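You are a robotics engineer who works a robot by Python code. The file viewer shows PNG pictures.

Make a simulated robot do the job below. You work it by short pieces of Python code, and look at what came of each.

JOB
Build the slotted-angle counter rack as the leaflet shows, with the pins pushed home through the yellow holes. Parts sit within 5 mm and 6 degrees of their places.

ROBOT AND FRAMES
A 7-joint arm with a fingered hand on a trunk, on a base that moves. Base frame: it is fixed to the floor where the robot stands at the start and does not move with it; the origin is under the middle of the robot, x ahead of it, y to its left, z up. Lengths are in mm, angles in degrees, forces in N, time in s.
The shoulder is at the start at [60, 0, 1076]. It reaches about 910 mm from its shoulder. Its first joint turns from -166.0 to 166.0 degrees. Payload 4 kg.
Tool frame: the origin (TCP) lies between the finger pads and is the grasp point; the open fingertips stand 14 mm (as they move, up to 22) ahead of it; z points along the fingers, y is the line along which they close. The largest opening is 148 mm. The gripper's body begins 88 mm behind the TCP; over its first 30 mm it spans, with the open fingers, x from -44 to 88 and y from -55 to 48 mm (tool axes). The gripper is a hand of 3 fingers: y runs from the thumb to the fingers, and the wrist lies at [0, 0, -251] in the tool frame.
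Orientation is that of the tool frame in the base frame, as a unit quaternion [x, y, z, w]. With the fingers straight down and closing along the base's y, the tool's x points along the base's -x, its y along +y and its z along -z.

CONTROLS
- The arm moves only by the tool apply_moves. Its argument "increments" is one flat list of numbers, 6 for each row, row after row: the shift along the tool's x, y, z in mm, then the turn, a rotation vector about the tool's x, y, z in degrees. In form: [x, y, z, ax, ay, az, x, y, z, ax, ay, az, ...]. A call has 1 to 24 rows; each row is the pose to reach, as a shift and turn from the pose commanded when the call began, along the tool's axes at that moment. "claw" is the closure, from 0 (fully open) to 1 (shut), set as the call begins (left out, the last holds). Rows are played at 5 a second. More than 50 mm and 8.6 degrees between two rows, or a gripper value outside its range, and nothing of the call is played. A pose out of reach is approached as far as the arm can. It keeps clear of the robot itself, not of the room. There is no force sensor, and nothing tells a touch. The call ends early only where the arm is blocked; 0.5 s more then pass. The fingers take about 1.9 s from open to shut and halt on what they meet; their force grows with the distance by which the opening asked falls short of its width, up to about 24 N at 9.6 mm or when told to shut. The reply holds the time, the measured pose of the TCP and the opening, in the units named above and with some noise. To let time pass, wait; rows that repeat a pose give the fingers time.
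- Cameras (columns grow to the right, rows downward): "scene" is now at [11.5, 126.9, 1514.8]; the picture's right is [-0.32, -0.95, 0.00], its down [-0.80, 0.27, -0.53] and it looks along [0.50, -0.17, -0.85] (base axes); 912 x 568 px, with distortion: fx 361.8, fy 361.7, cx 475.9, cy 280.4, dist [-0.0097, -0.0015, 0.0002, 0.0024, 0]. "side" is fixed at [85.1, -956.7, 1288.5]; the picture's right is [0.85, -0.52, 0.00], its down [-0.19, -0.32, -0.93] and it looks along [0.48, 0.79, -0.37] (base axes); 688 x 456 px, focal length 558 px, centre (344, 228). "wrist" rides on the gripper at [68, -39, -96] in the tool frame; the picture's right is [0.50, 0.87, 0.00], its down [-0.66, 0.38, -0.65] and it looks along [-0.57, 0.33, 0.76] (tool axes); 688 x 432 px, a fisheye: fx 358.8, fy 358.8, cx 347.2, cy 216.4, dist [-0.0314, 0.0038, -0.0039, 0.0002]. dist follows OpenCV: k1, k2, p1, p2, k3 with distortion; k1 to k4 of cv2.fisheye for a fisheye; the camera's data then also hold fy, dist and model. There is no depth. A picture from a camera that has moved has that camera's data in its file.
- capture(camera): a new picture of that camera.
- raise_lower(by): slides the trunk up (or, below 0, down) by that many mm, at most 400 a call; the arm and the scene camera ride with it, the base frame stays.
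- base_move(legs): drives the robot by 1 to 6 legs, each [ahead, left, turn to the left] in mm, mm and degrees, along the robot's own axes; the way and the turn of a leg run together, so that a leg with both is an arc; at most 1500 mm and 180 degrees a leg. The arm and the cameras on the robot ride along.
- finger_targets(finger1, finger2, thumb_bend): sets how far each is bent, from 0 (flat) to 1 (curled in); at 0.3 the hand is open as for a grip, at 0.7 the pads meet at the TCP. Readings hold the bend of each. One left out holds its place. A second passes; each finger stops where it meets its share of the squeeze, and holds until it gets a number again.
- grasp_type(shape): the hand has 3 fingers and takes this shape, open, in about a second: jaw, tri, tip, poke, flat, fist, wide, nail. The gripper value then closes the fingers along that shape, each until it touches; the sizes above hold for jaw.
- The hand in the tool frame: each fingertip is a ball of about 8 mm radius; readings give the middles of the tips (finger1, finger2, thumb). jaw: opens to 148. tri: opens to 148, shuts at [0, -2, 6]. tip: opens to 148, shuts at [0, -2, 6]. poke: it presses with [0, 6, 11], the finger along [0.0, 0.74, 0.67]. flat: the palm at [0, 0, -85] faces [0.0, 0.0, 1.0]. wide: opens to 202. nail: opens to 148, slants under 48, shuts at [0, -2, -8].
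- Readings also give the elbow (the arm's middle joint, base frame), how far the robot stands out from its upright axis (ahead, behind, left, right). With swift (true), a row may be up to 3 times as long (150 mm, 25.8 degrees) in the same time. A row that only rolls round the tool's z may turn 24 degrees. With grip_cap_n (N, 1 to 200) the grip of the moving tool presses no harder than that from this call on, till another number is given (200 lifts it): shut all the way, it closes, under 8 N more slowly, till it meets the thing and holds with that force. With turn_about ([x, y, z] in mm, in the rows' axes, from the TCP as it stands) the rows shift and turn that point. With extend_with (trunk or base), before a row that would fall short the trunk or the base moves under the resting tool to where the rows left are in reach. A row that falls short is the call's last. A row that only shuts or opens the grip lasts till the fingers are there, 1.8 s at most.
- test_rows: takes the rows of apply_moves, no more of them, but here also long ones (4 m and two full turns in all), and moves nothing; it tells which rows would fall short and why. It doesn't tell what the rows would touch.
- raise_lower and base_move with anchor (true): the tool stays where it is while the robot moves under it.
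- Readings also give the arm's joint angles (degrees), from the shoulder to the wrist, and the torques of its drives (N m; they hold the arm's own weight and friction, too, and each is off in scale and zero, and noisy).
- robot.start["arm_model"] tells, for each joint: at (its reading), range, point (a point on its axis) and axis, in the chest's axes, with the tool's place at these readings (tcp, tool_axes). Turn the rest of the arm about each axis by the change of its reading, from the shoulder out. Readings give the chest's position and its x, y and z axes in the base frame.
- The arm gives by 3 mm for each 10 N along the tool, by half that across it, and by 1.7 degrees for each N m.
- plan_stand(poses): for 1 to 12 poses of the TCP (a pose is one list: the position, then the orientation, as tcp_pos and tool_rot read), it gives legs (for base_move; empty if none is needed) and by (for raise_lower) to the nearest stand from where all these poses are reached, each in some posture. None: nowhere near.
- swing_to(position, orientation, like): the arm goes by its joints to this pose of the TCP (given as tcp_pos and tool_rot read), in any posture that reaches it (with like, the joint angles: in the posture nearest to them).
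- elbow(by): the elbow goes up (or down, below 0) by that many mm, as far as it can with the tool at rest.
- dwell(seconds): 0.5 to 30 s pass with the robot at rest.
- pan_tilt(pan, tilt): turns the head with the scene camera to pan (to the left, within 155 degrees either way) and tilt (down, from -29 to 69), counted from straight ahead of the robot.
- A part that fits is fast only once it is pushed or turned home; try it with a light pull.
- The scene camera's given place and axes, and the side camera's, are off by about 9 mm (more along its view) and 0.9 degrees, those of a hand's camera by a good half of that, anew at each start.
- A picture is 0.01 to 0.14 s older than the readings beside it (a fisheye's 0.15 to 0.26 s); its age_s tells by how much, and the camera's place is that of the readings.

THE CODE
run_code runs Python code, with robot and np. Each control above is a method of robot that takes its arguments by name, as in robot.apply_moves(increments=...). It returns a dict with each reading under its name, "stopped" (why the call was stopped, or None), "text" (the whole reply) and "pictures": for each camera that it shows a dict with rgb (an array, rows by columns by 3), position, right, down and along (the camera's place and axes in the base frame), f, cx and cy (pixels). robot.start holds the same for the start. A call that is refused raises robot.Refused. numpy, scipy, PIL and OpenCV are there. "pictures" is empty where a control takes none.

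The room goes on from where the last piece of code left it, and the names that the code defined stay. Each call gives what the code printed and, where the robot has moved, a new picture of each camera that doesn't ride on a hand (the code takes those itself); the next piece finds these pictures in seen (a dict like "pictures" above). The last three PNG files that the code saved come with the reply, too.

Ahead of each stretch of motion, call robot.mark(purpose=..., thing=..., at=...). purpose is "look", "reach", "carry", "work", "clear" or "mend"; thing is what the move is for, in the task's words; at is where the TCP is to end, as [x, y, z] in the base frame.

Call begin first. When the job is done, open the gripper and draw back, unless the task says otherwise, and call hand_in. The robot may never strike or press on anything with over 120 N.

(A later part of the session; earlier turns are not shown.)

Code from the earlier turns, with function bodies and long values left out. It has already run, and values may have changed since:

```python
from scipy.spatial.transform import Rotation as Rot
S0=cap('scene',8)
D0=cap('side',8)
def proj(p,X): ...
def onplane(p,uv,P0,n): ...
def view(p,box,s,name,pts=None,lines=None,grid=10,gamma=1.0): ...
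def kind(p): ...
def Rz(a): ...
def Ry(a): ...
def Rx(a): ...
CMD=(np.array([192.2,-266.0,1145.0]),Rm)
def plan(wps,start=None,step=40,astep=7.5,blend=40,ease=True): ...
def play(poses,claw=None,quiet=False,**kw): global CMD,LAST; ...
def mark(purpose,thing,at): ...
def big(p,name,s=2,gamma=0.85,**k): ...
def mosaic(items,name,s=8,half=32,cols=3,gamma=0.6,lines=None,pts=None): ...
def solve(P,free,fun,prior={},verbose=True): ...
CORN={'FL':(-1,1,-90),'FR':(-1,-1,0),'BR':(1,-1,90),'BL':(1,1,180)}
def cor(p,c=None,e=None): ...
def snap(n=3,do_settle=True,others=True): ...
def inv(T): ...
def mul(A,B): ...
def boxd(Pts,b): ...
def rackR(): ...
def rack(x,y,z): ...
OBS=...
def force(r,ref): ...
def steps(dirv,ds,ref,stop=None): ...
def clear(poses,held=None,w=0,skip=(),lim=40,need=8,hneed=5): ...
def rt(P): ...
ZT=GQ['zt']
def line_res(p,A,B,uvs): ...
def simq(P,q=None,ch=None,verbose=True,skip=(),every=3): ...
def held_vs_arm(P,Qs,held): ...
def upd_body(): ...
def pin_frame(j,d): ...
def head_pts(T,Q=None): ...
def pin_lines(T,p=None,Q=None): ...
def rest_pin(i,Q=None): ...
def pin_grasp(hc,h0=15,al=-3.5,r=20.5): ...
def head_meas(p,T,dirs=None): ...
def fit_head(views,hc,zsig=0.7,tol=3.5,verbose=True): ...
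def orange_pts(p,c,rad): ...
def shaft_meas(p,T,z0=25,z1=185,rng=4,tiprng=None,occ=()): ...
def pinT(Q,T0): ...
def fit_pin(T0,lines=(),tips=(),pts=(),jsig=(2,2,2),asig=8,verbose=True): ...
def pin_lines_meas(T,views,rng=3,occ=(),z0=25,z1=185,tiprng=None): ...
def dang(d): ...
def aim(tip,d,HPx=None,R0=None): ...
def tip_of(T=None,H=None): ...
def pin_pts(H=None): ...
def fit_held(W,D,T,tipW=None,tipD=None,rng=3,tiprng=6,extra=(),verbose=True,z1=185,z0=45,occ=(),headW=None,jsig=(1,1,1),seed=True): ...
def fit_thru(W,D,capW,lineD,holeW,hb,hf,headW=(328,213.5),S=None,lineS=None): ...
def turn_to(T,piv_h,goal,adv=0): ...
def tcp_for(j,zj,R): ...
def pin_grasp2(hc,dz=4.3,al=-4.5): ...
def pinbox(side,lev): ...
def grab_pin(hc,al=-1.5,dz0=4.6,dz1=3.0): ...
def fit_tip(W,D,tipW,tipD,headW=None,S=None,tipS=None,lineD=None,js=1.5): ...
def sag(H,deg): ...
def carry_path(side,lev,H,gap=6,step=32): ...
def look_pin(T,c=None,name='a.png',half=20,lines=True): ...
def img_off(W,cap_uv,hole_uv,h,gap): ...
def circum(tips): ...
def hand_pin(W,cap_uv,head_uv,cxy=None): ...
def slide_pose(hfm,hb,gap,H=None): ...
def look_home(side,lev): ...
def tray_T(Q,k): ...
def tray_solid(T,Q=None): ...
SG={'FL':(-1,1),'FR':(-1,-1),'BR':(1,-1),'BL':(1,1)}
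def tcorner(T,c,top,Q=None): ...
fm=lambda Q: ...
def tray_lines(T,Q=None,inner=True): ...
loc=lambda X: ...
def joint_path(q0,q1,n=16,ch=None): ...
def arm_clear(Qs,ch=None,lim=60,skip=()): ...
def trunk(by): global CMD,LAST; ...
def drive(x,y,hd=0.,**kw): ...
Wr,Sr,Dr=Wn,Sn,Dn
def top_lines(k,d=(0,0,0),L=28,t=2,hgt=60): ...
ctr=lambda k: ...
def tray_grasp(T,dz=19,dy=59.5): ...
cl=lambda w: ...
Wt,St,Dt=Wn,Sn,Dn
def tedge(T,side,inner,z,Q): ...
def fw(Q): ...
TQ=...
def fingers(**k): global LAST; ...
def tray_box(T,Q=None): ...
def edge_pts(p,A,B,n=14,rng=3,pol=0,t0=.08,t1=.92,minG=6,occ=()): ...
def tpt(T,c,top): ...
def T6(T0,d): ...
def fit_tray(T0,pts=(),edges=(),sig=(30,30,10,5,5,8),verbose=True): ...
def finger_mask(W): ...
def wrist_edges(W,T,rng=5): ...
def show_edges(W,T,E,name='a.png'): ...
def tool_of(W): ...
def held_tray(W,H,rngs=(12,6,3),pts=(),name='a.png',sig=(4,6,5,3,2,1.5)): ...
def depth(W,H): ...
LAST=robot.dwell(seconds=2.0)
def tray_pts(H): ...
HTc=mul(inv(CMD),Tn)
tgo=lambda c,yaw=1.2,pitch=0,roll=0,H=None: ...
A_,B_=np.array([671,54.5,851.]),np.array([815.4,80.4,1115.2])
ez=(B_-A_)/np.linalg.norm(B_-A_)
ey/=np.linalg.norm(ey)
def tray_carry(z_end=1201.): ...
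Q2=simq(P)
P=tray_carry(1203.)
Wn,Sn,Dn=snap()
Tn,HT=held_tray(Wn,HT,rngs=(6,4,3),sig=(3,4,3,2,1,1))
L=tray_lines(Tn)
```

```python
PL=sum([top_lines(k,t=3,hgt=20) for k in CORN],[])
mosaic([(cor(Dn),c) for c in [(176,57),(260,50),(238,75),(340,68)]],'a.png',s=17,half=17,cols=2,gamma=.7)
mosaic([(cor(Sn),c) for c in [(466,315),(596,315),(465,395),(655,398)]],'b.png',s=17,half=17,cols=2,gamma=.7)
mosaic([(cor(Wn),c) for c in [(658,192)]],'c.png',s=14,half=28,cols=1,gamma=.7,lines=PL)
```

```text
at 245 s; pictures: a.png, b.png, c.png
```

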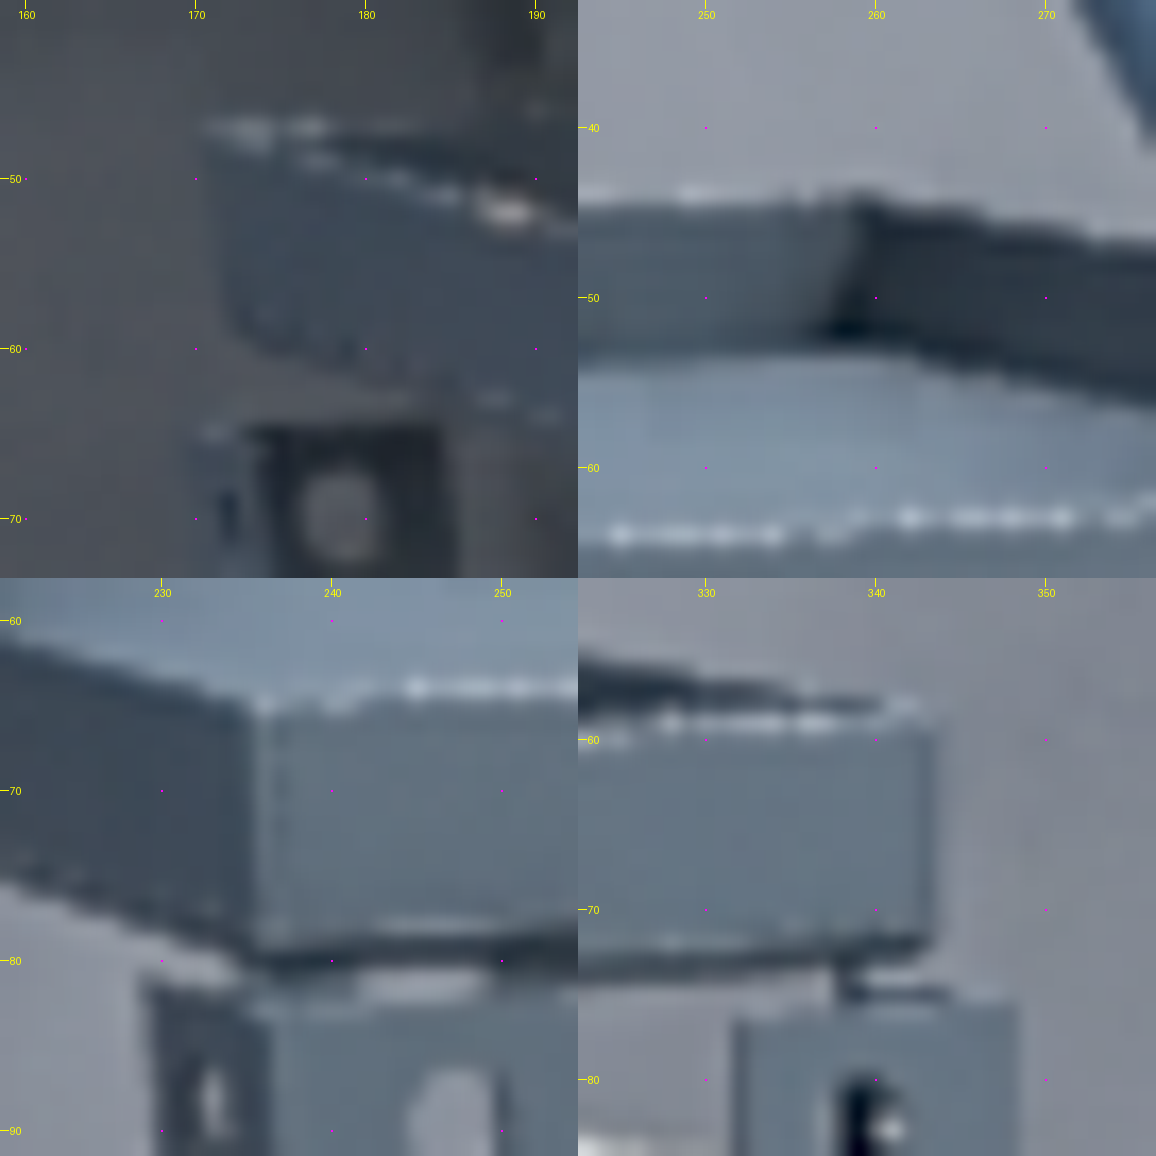

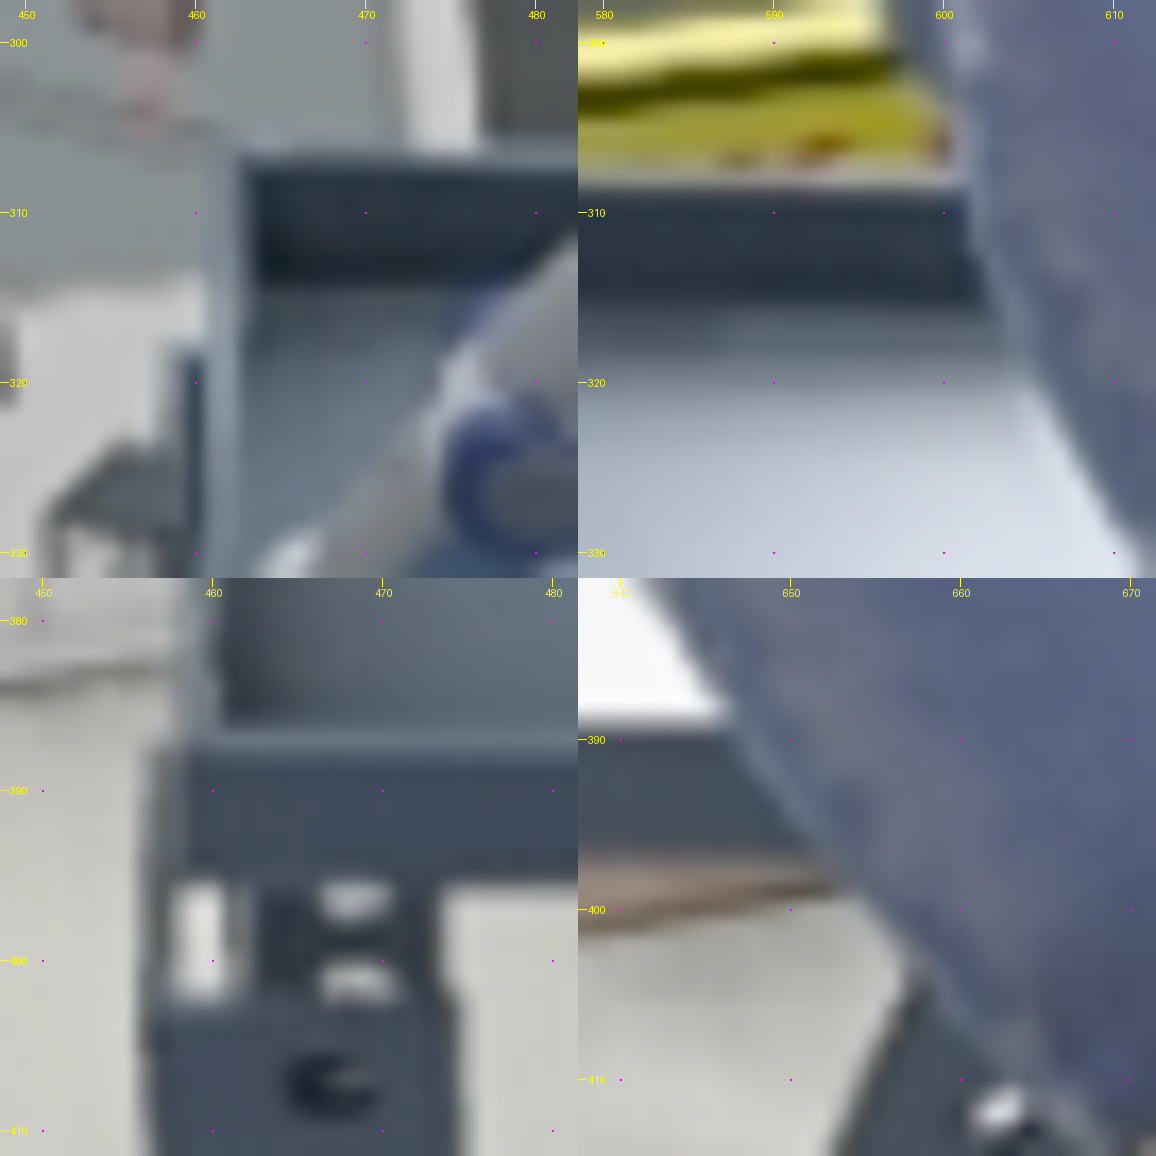

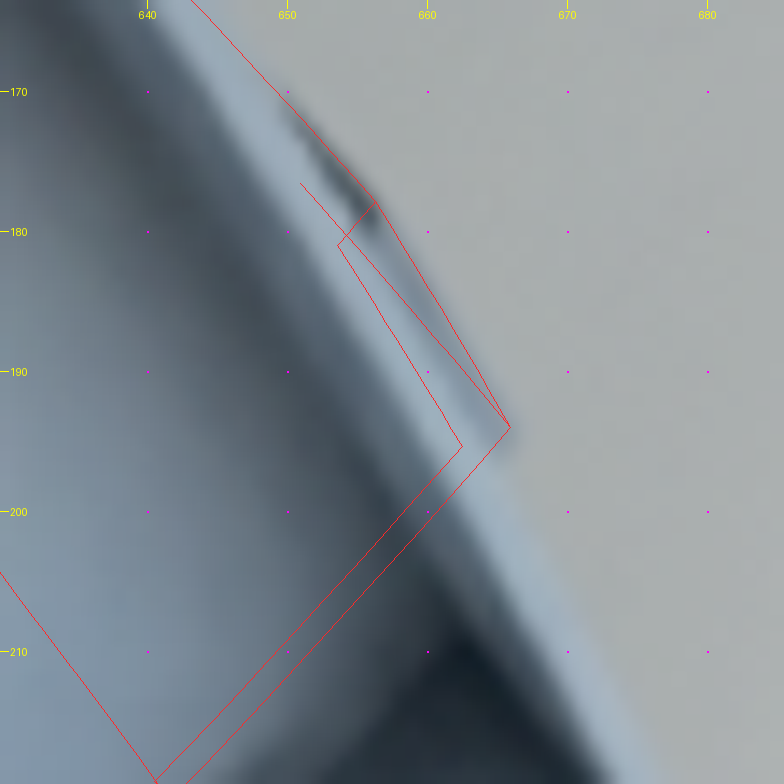

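```python
TQ['Hw']=18.8
def fit_tray2(T0,pts,edges,free_ab=True):
    Q={'d':np.zeros(6),'ab':TQ['ab'].copy(),'e':np.zeros(6)}; ab0=TQ['ab'].copy()
    def f(Q):
        TQ['ab']=Q['ab']; T=T6(T0,Q['d']); c=lambda p:cor(p,None,Q['e']) if kind(p)=='wrist' else cor(p)
        r=np.concatenate([(proj(c(p),tpt(T,k,t))[0]-uv)/0.35 for p,k,t,uv in pts]+[line_res(c(p),*tedge(T,s,i,z,TQ),uv)/sg for p,s,i,z,uv,sg in edges if len(uv)]); TQ['ab']=ab0; return r
    Q=solve(Q,['d','e']+(['ab'] if free_ab else []),f,prior={'d':(0,np.array([5,5,5,3,3,3.])),'e':(0,np.array([.7,.7,.7,.15,.15,.15])),'ab':(ab0,1.)})
    T=T6(T0,Q['d']); print('  res',np.round(f(Q)[:2*len(pts)]*.35,1).tolist()); return T,Q['ab']
def gaps(T,ab=None):
    a,b=TQ['ab'] if ab is None else ab; o=rack(0,0,346)
    print('centre in rack',(T[0]-o)@rackR(),'yaw,pitch,roll',np.round(Rot.from_matrix(rackR().T@T[1]).as_euler('ZYX',degrees=True),2).tolist())
    for k,(sx,sy) in SG.items():
        X=(T[0]+T[1]@[sx*a,sy*b,2.8]-o)@rackR(); print(' ',k,'gap x %.1f gap y %.1f height %.1f'%(87-sx*X[0],157-sy*X[1],X[2]))
PTS=[(Dn,'FL',1,(170.3,47.0)),(Dn,'FL',0,(171.8,58.3)),(Dn,'BL',1,(259.5,43.4)),(Dn,'FR',1,(235.5,65.3)),(Dn,'FR',0,(235.8,79.0)),(Dn,'BR',1,(343.9,58.2)),(Dn,'BR',0,(343.6,71.7)),(Sn,'BL',1,(460.8,305.8)),(Sn,'FL',1,(458.3,388.0))]
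E=wrist_edges(Wn,Tn,3); E=[(p,s,i,z,uv,sg*1.5) for p,s,i,z,uv,sg in E]+[(Sn,'B',1,'top',[(590,308.5),(470,307.3)],.35),(Sn,'F',0,'top',[(640,389.3)],.35)]
Tm,ab=fit_tray2(Tn,PTS,E); gaps(Tm,ab)
```

```text
n 74 rms 0.70
   d [-0.89, 1.64, -0.13, -0.56, 0.29, -0.02] +- [0.31, 0.54, 0.23, 0.08, 0.12, 0.09]
   e [-0.96, 0.29, -0.12, -0.09, 0.01, 0.07] +- [0.48, 0.5, 0.35, 0.12, 0.1, 0.12]
   ab [85.87, 156.32] +- [0.19, 0.43]
  res [-0.1, 0.3, -0.4, -0.0, -0.3, 0.3, -0.5, -0.1, 0.1, 0.5, -0.1, 0.5, 0.1, -0.0, 0.6, -0.1, 0.2, -0.9]
centre in rack [-1.5 -2.1  6.1] yaw,pitch,roll [-0.63, -0.39, 1.16]
  FL gap x 1.3 gap y 1.9 height 11.5
  FR gap x -2.1 gap y -0.5 height 5.2
  BR gap x 4.4 gap y -2.4 height 6.4
  BL gap x 1.0 gap y 3.8 height 12.7
at 245 s; pictures: none, as the robot has not moved
```

```python
HTc=mul(inv(CMD),Tm); ce=rack(0,0,346)
G=tgo(ce+[0,0,3]); print(G[0]-CMD[0])
mark('carry','tray',tgo(rack(0,0,79))[0]); r=play(plan([G],step=3,astep=.7)); REF=r
F=steps([0,0,-1],[4,8,14,22],REF,stop=2)
Wn,Sn,Dn=snap(); print(Wn['tips'],force(LAST,REF))
Tn,HT=held_tray(Wn,HT,rngs=(4,3),sig=(3,4,3,2,1,1),name=None); print(depth(Wn,HT))
L=tray_lines(mul(CMD,HTc))
view(cor(Dn),(155,40,365,120),6.5,'b.png',gamma=.75,lines=L); view(cor(Sn),(445,295,685,425),5.5,'c.png',gamma=.75,lines=L)
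```

```text
[ 1.1  2.5 -4.1]
t 246.6 stopped None tcp [ 446.1   -6.6 1213.5] err [-0.6  0.5 -1.7] rot err [ 0.6  0.  -0.4] w 158.4 
  q [-16.7, 2.8, -3.4, 97.3, -4.1, 80.6, 103.9] tq [-0.33, -9.63, -0.46, -7.66, -0.31, 0.04, 0.0] 
  tips [[74.1, 43.3, 5.3], [-74.1, 43.1, 5.9], [-0.1, -95.8, -3.1]] elbow [129.1, -65.3, 1486.5] chest [17.8, -78.8, 1149.7]
cmd 4.0 moved 5.9 F [-0.1  0.4  0.4] t 247.3
cmd 8.0 moved 8.8 F [ 0.2 -0.1 -0.4] t 248.0
cmd 14.0 moved 13.3 F [ 0.1 -0.1 -0.5] t 248.8
cmd 22.0 moved 20.5 F [-0.1 -0.1  0.3] t 249.5
snap: cam-cmd [ 0.2 -1.2  1.5] read-cmd [-0.4 -0.1  1.6] rot [0.43, 0.13, -0.39]
[[ 74.1  43.3   5.3]
 [-74.1  43.1   5.9]
 [ -0.1 -95.8  -3.1]] [ 0.  -0.  -0.1]
n 45 rms 0.49
   d [0.0, -0.01, 0.0, -0.0, 0.0, -0.0] +- [0.09, 0.33, 0.2, 0.14, 0.15, 0.08]
  centre [ 447.7  -58.4 1178.3] yaw,pitch,roll [1.09, -0.17, 0.64]
  in hand [ 0.5 49.7 19.6] [0.52, 0.07, 5.12]
[[ 73.7   7.   -7.8]
 [-74.5   8.4  -8.7]
 [  0.7 146.9 -12. ]]
at 250 s; pictures: scene, side, b.png, c.png
```

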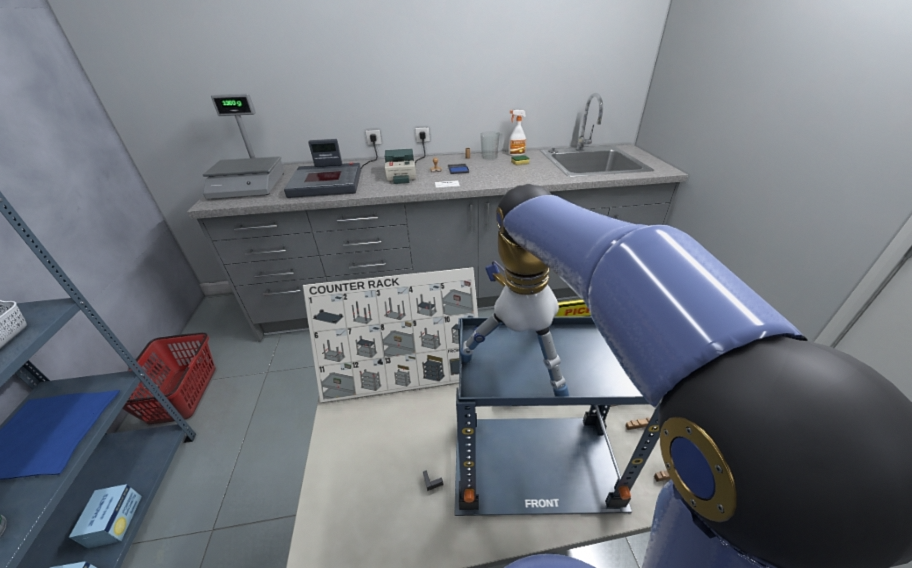

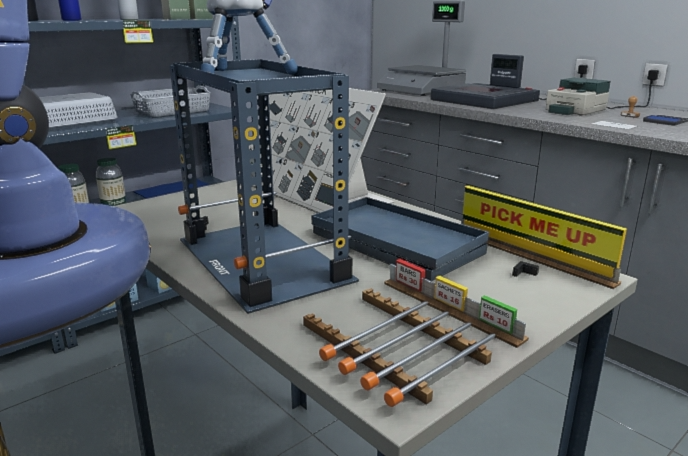

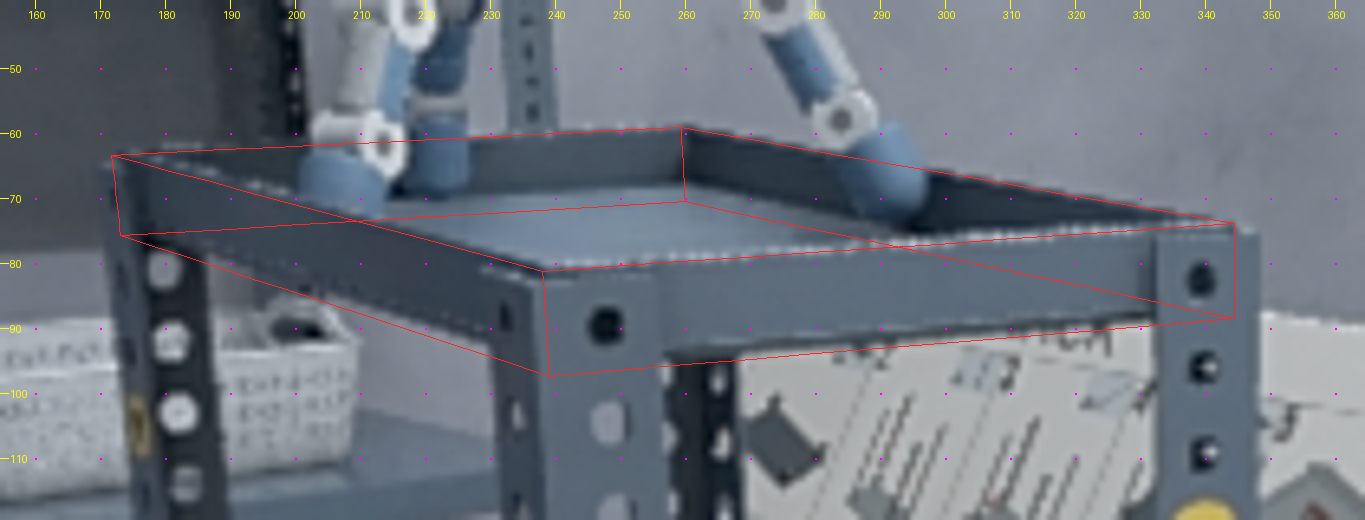

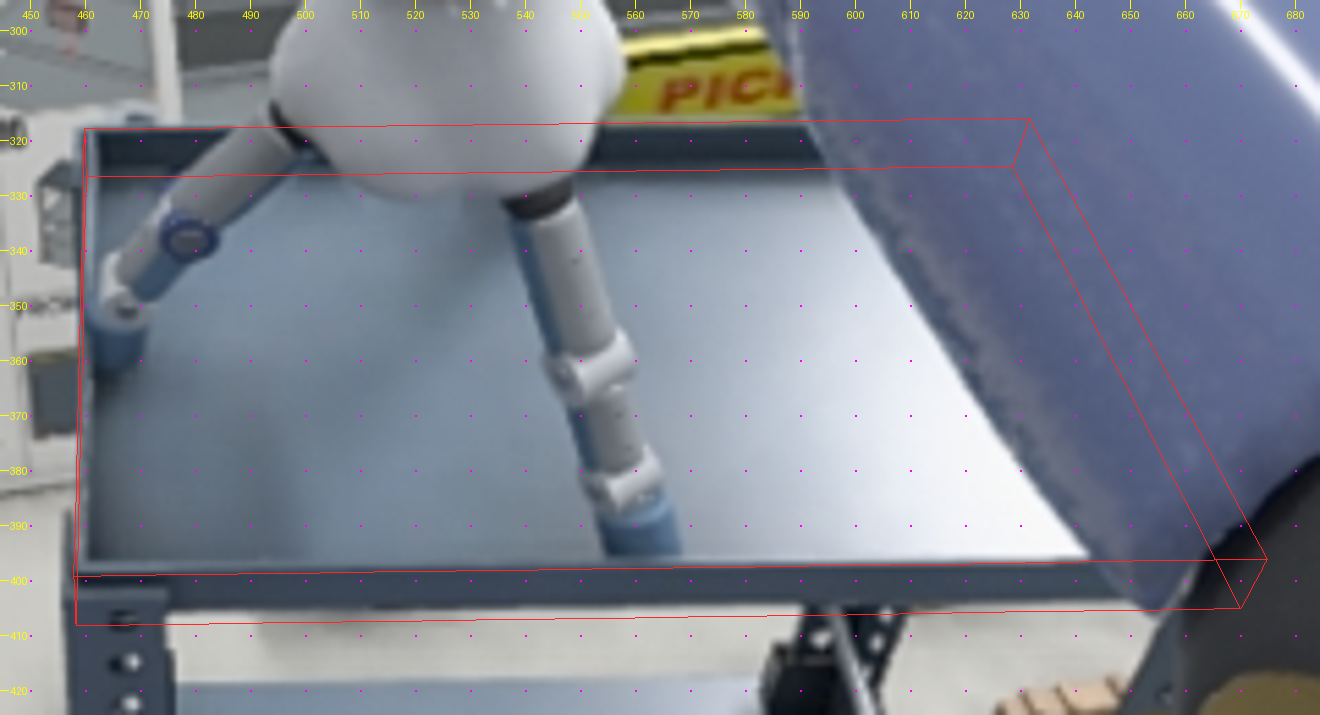

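```python
c=mul(CMD,HTc)[0]; dz=c[2]-(ZT+78.5+6); print(dz)
P=plan([(CMD[0]-[0,0,dz],CMD[1])],step=17); clear(P,w=160,need=5); Q2=simq(P,every=5); arm_clear(Q2); rt(P)
play(P)
Wn,Sn,Dn=snap(); REF=LAST; print(Wn['tips'])
Tn,HT=held_tray(Wn,HT,rngs=(4,3),sig=(3,4,3,2,1,1),name='a.png'); print(depth(Wn,HT))
L=tray_lines(mul(CMD,HTc))
view(cor(Dn),(165,165,365,285),6.5,'b.png',gamma=.75,lines=L)
```

```text
242.5
16 rows; clearances {('postBL', 'hand'): (11, 15.0, 4), ('pin0L', 'hand'): (-2, 15.0, 15)}
Traceback (most recent call last):
  File "code156", line 2, in <module>
    P=plan([(CMD[0]-[0,0,dz],CMD[1])],step=17); clear(P,w=160,need=5); Q2=simq(P,every=5); arm_clear(Q2); rt(P)
                                                ~~~~~^^^^^^^^^^^^^^^^
  File "code39", line 15, in clear
    assert all(v[0]>=(need if k[1]=='hand' else hneed) for k,v in res.items()),'TOO CLOSE'
           ~~~^^^^^^^^^^^^^^^^^^^^^^^^^^^^^^^^^^^^^^^^^^^^^^^^^^^^^^^^^^^^^^^^
AssertionError: TOO CLOSE
at 250 s; pictures: none, as the robot has not moved
```

```python
clear(P,w=160,need=5,skip=('pin0L','pin0R')); Q2=simq(P,every=5); res=arm_clear(Q2); assert all(v[0]>15 for v in res.values()); rt(P)
play(P)
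Wn,Sn,Dn=snap(); REF=LAST; print(Wn['tips'])
Tn,HT=held_tray(Wn,HT,rngs=(4,3),sig=(3,4,3,2,1,1),name='a.png'); print(depth(Wn,HT))
L=tray_lines(mul(CMD,HTc))
view(cor(Dn),(165,165,365,285),6.5,'b.png',gamma=.75,lines=L)
```

```text
16 rows; clearances {('postBL', 'hand'): (11, 15.0, 4)}
0 [-17   3  -3 102  -5  76 104] err 0.0 elbow [ 133.  -64. 1484.]
5 [-17   7  -3 112  -5  61 105] err 0.0 elbow [ 154.  -57. 1479.]
10 [-17  15  -3 120  -5  47 107] err 0.0 elbow [ 195.  -45. 1466.]
15 [-17  23  -4 123  -6  36 108] err 0.0 elbow [ 236.  -32. 1446.]
forearm clearance {'postFL': (44, 15), 'postBL': (49, 15)} max q4 123
arm clearance {'postBL': (49, 15), 'postFL': (44, 15)}
every row is in reach
t 256.0 stopped None tcp [445.7  -6.9 949.5] err [-1.   0.2 -1.2] rot err [ 0.5  0.1 -0.3] w 158.4 
  q [-16.5, 23.1, -3.6, 122.5, -4.9, 35.2, 107.0] tq [-0.26, -12.99, -0.94, -5.13, -0.19, 0.08, -0.01] 
  tips [[74.1, 43.3, 5.3], [-74.1, 43.1, 5.9], [-0.1, -95.8, -3.1]] elbow [237.9, -33.2, 1446.0] chest [17.9, -78.7, 1149.7]
snap: cam-cmd [-0.6  1.4  0.3] read-cmd [-1.   0.1 -1.1] rot [0.45, 0.06, -0.32]
[[ 74.1  43.3   5.3]
 [-74.1  43.1   5.9]
 [ -0.1 -95.8  -3.1]]
n 36 rms 0.83
   d [-0.07, -0.06, 0.16, 0.03, -0.17, -0.14] +- [0.1, 0.37, 0.3, 0.13, 0.24, 0.09]
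  centre [447.6 -56.7 933.9] yaw,pitch,roll [1.1, -0.25, 0.31]
  in hand [ 0.6 48.6 20.4] [0.48, 0.04, 4.77]
[[ 73.5   5.9  -6.9]
 [-74.7   7.3  -7.7]
 [  0.5 145.8 -10.2]]
at 257 s; pictures: scene, side, a.png, b.png
```

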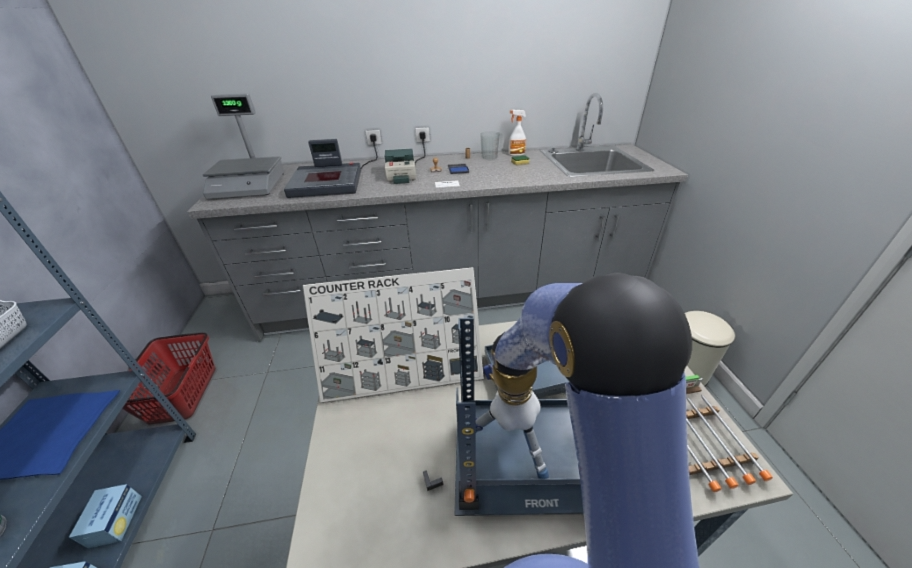

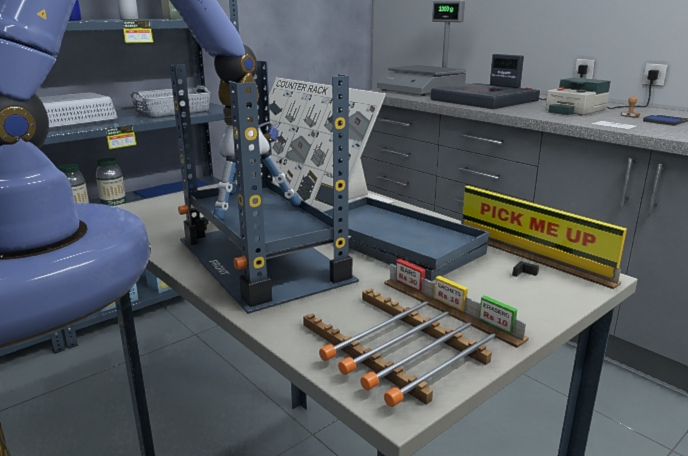

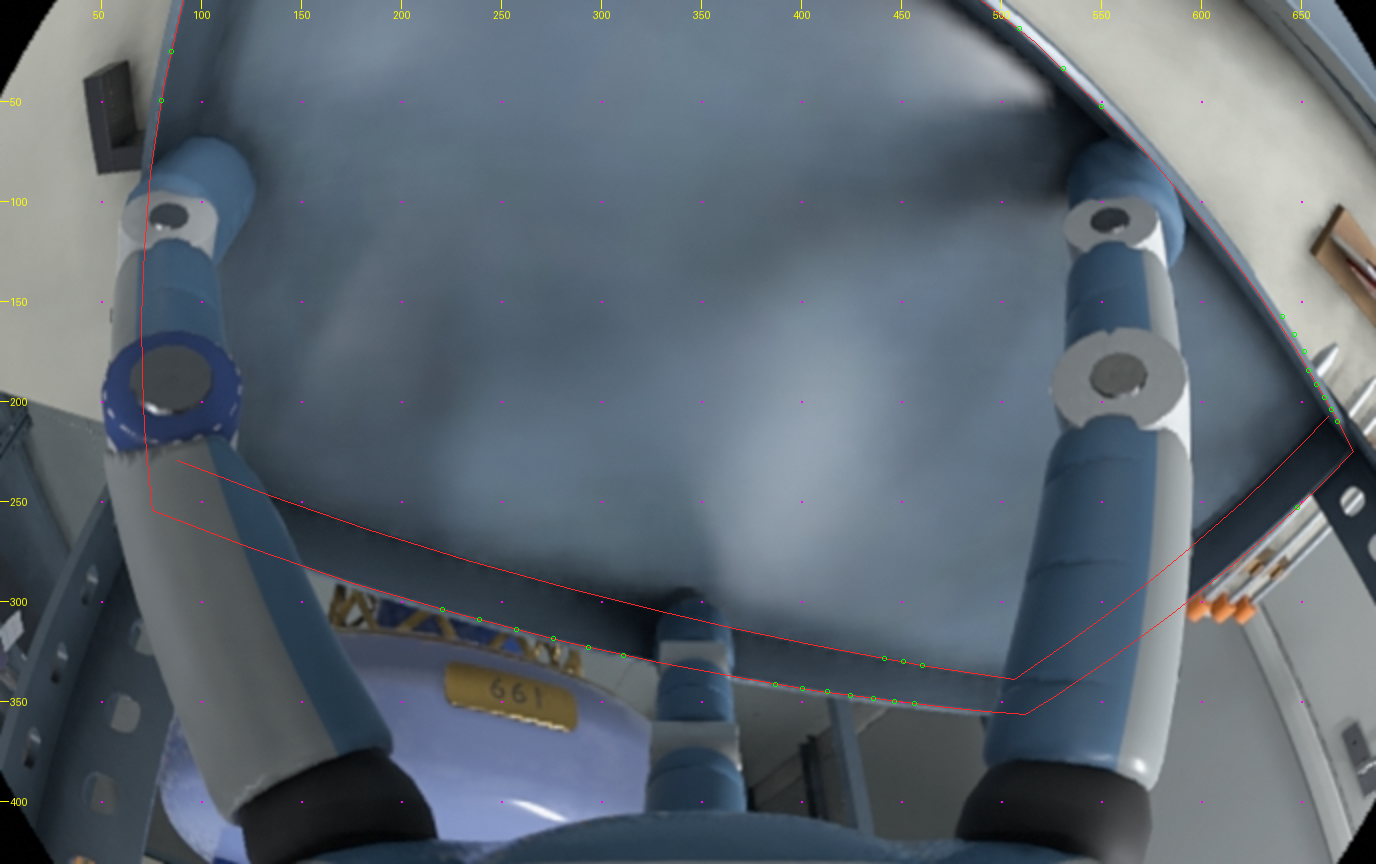

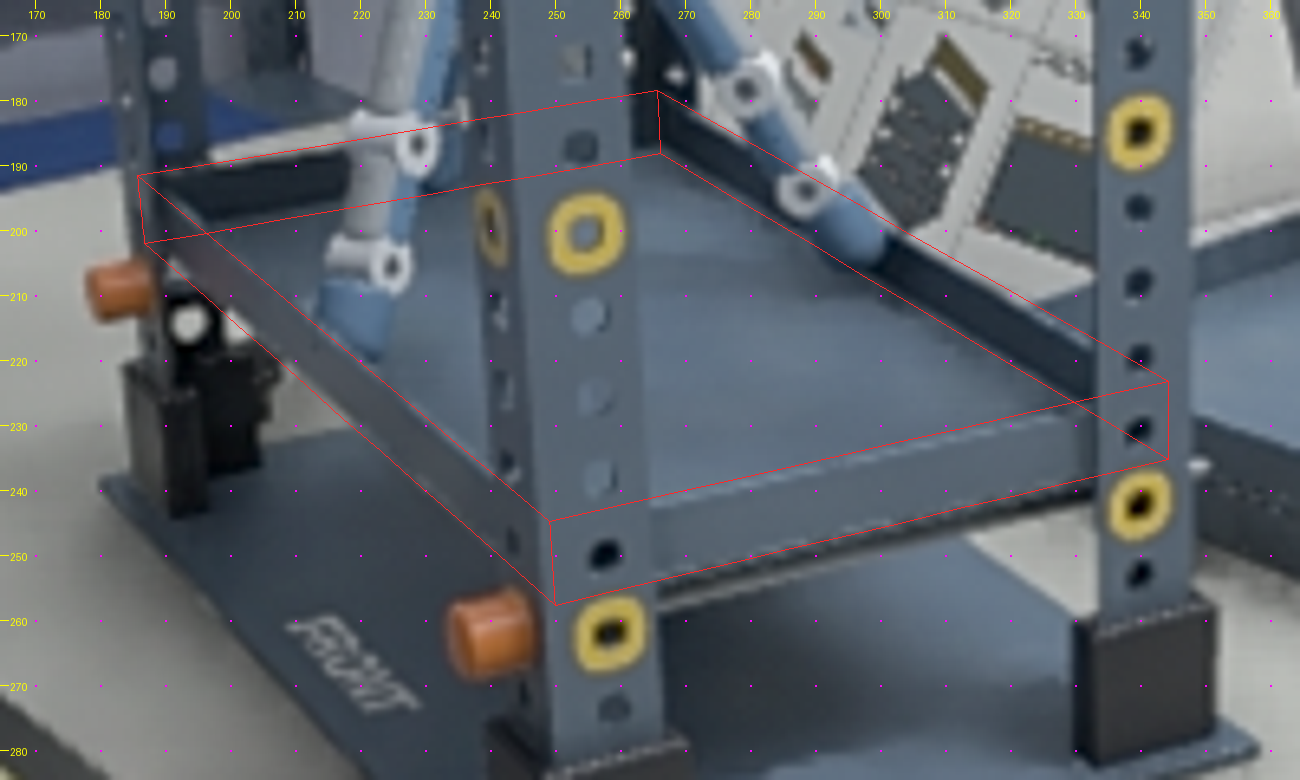

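```python
F=steps([0,0,-1],[4,7,9.5],REF,stop=3.2)
Wn,Sn,Dn=snap(); print(Wn['tips'],force(LAST,REF))
Ts=(rack(0,0,78.5),rackR()); L=tray_lines(Ts)
view(cor(Dn),(165,165,365,285),6.5,'b.png',gamma=.75,lines=L)
view(cor(D0),(380,250,535,350),8.5,'a.png',gamma=.75)
view(cor(S0),(530,140,630,200),13,'c.png',gamma=.75)
```

```text
cmd 4.0 moved 3.8 F [-0.1 -0.1 -0.2] t 259.6
cmd 7.0 moved 5.2 F [-0.6 -0.1  5.4] t 260.3
snap: cam-cmd [-0.9 -0.3  2.2] read-cmd [-0.3  1.2  1.7] rot [-0.1, -0.03, -0.35]
[[ 74.1  43.3   5.3]
 [-74.1  43.1   5.9]
 [ -0.1 -95.8  -3.1]] [-0.3 -0.2  6.2]
at 261 s; pictures: scene, side, b.png, a.png, c.png
```

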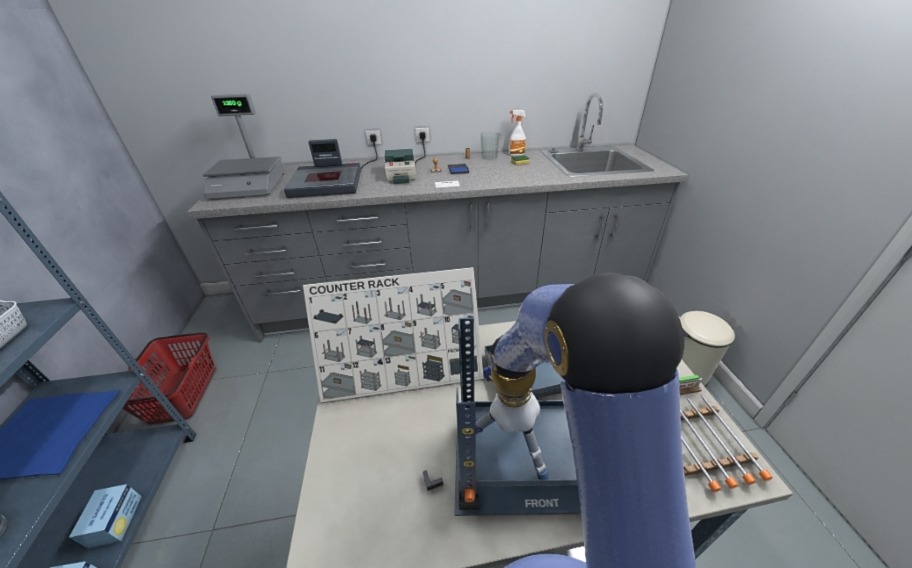

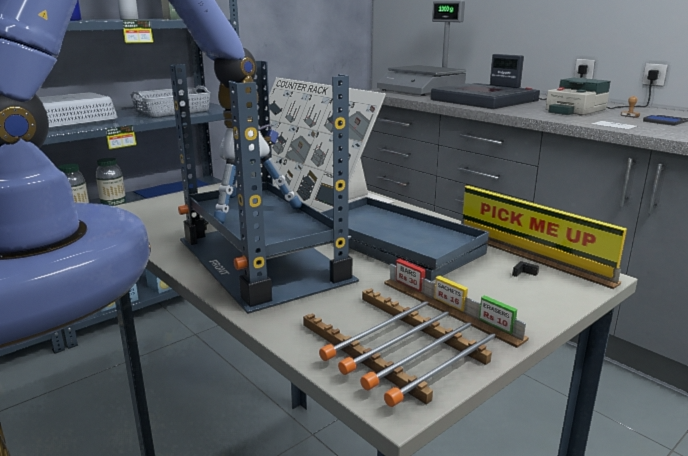

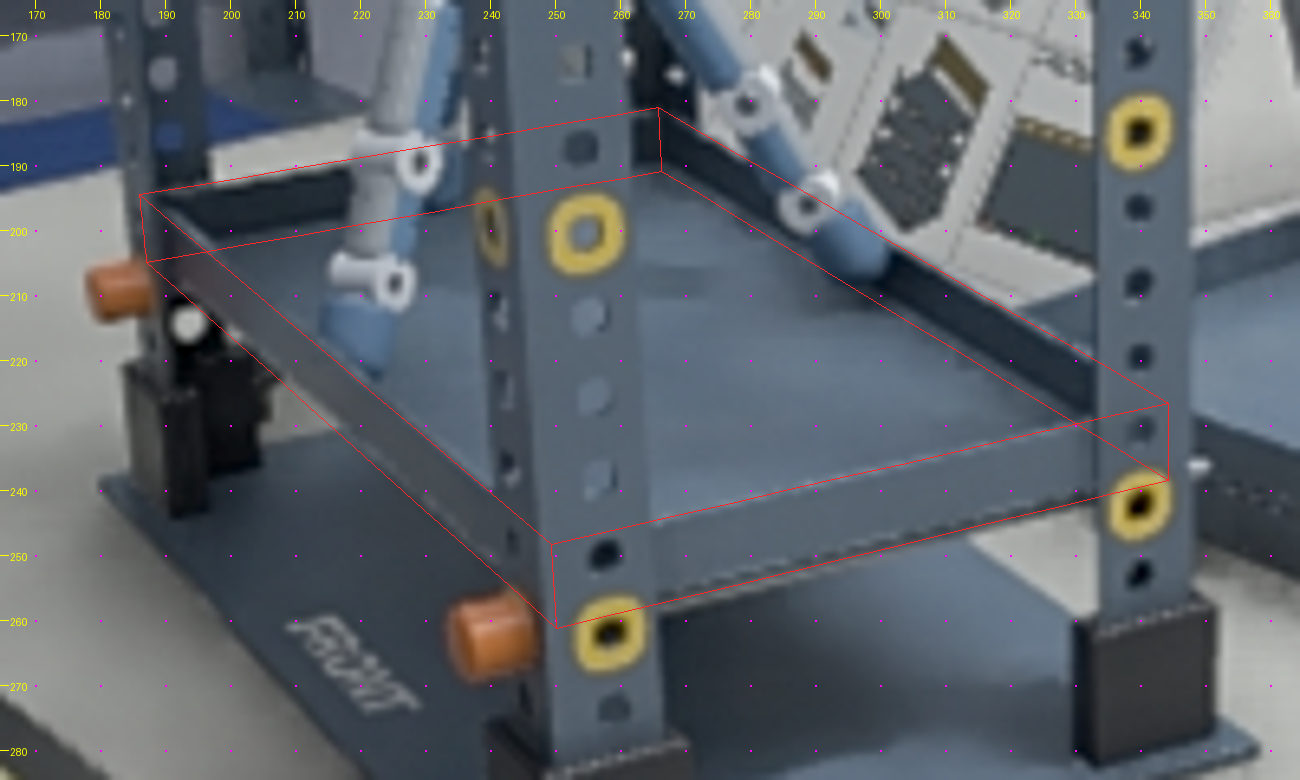

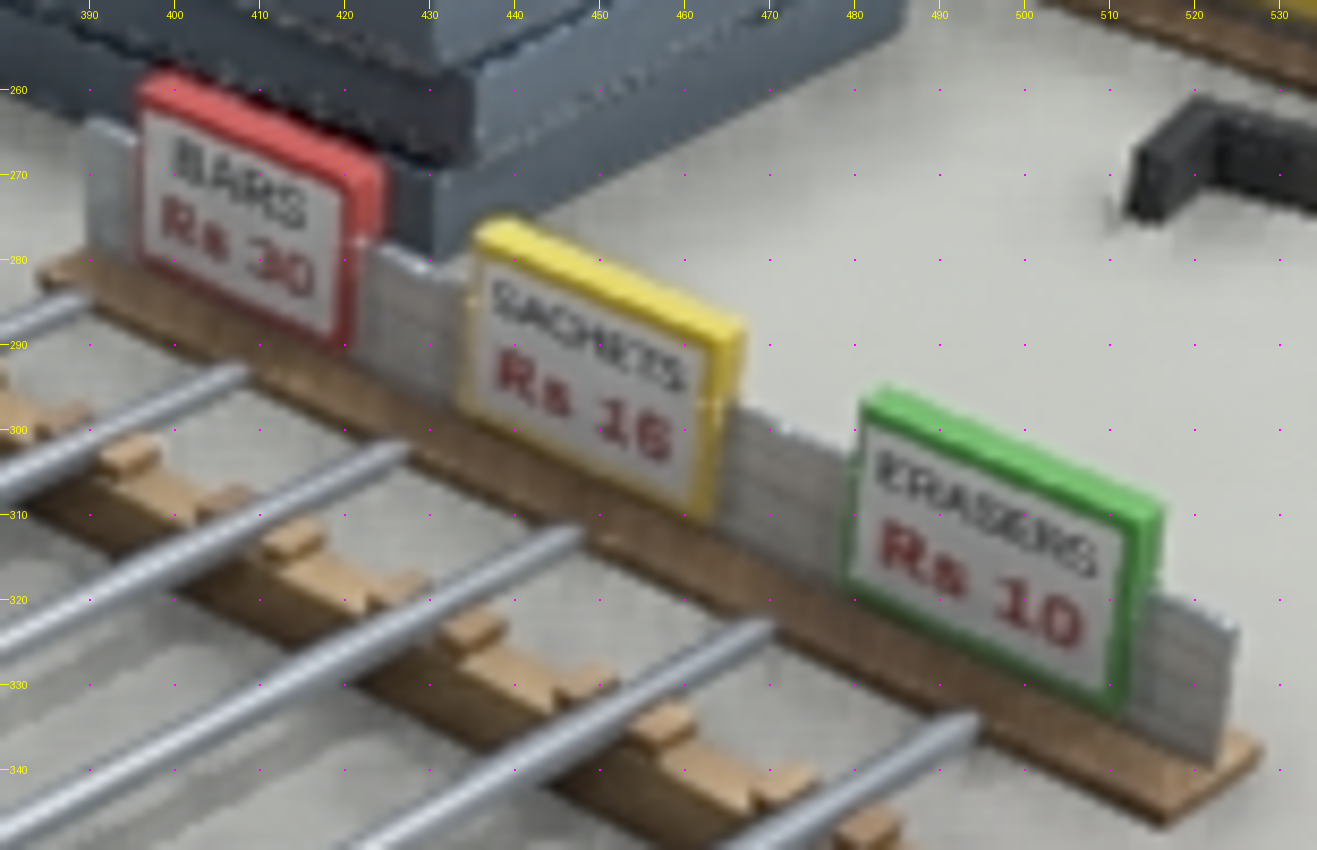

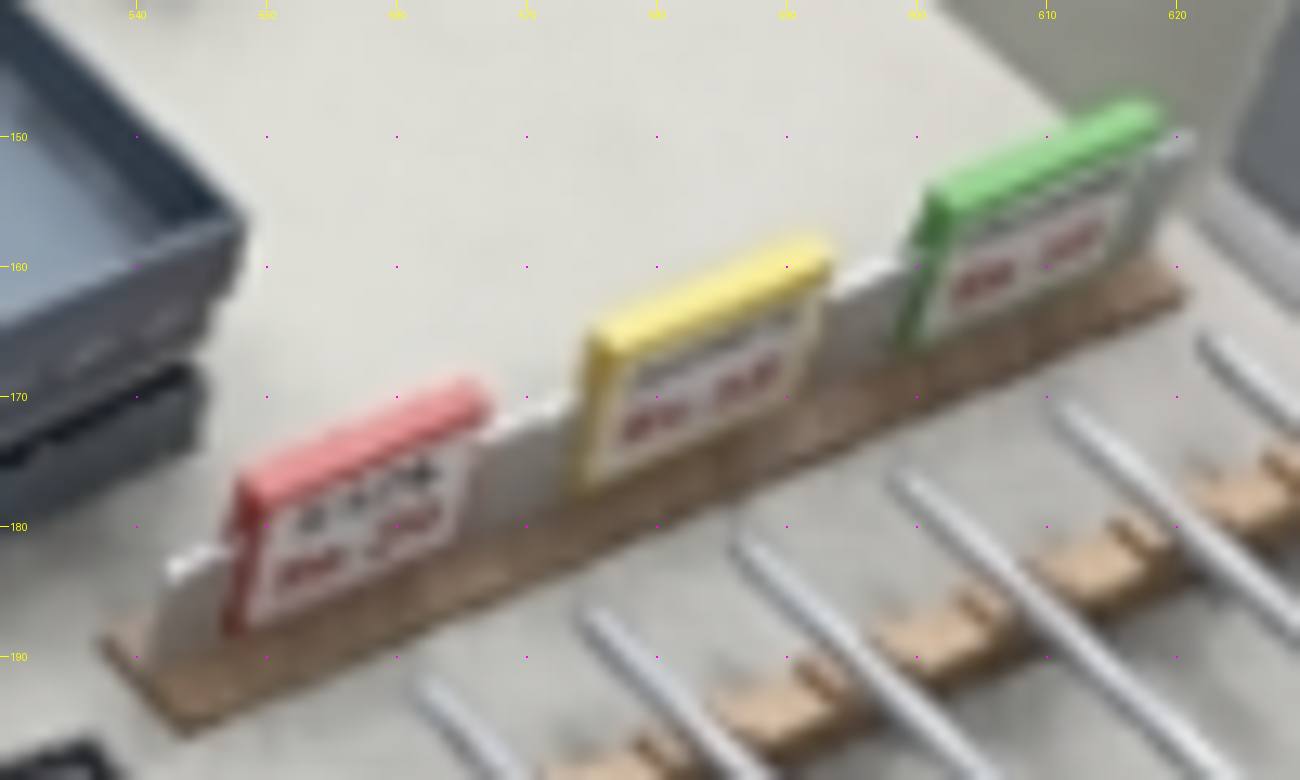

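```python
GQ={'dim':np.array([8.,54,33]),'zt':887.,'yaw':10.4,'c':np.array([612.,-410]),'s':np.array([75.,0,-75])}
def tag_T(Q,k): R=Rz(Q['yaw']); return np.r_[Q['c'],Q['zt']]+R@[0,Q['s'][k],0],R     # origin: middle of the top face
def tagpt(T,c,top,Q=None): d=(Q or GQ)['dim']; return T[0]+T[1]@[SG[c][0]*d[0]/2,SG[c][1]*d[1]/2,0 if top else -d[2]]
GP=[(D0,0,'FL',1,(395.6,260.8)),(D0,0,'BL',1,(399.5,257.8)),(D0,0,'BR',1,(424.8,269)),(D0,0,'FR',1,(420.8,272.2)),(D0,0,'FL',0,(395.6,280.7)),(D0,0,'FR',0,(419.6,291.2)),
(D0,1,'FL',1,(434.8,277.8)),(D0,1,'BL',1,(439,274.8)),(D0,1,'BR',1,(467,287.3)),(D0,1,'FR',1,(463.2,290.3)),(D0,1,'FL',0,(433.7,298.3)),(D0,1,'FR',0,(461.8,311.3)),
(D0,2,'FL',1,(480.6,297.3)),(D0,2,'BL',1,(484.2,294.6)),(D0,2,'BR',1,(516.4,308.6)),(D0,2,'FR',1,(513.2,311.8)),(D0,2,'FL',0,(478.6,318.6)),(D0,2,'FR',0,(510.5,333.7))]
for k,pts in enumerate([[(547.7,176.3),(549.3,179),(566,168.3),(567.6,171)],[(574.7,164.3),(576.2,167),(592.2,157.2),(593.7,160)],[(600.6,153.5),(602,156),(617.3,146.7),(618.9,149.3)]]): GP+=[(S0,k,c,1,uv) for c,uv in zip(('BL','FL','BR','FR'),pts)]
fg=lambda Q:np.concatenate([(proj(cor(p),tagpt(tag_T(Q,k),c,t,Q))[0]-uv)/0.5 for p,k,c,t,uv in GP])
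GQ=solve(GQ,['dim','zt','yaw','c','s'],fg,prior={'s':(np.array([75,0,-75.]),np.array([10,.01,10]))})
T1_=tag_T(GQ,1)
for uv in [(389.6,263.7),(525,323.2),(466,297)]: X=onplane(cor(D0),uv,T1_[0],T1_[1][:,0])[0]; print('rail top',(X-T1_[0])@T1_[1])
def tag_lines(T):
    cs=['FL','FR','BR','BL']; return [(tagpt(T,c,1),tagpt(T,cs[(i+1)%4],1)) for i,c in enumerate(cs)]+[(tagpt(T,c,1),tagpt(T,c,0)) for c in cs]+[(tagpt(T,'FL',0),tagpt(T,'FR',0))]
L=sum([tag_lines(tag_T(GQ,k)) for k in range(3)],[])
view(cor(D0),(380,250,535,350),8.5,'a.png',gamma=.75,lines=L)
mosaic([(cor(Wt),(470,325)),(cor(Wr),(562,56))],'b.png',s=9,half=38,cols=2,gamma=.7,lines=L)
mosaic([(cor(Wt),(470,325)),(cor(Wr),(562,56))],'c.png',s=9,half=38,cols=2,gamma=.7)
```

```text
n 63 rms 0.79
   dim [9.62, 55.25, 37.1] +- [0.52, 0.41, 0.48]
   zt 896.81 +- [0.3]
   yaw 10.68 +- [0.21]
   c [624.95, -381.6] +- [0.32, 0.41]
   s [84.68, 0.0, -85.77] +- [0.54, 0.01, 0.48]
rail top [  0.  130.9 -14.1]
rail top [   0.  -130.7  -13.8]
rail top [  0.  -29.9 -13.5]
at 261 s; pictures: a.png, b.png, c.png
```

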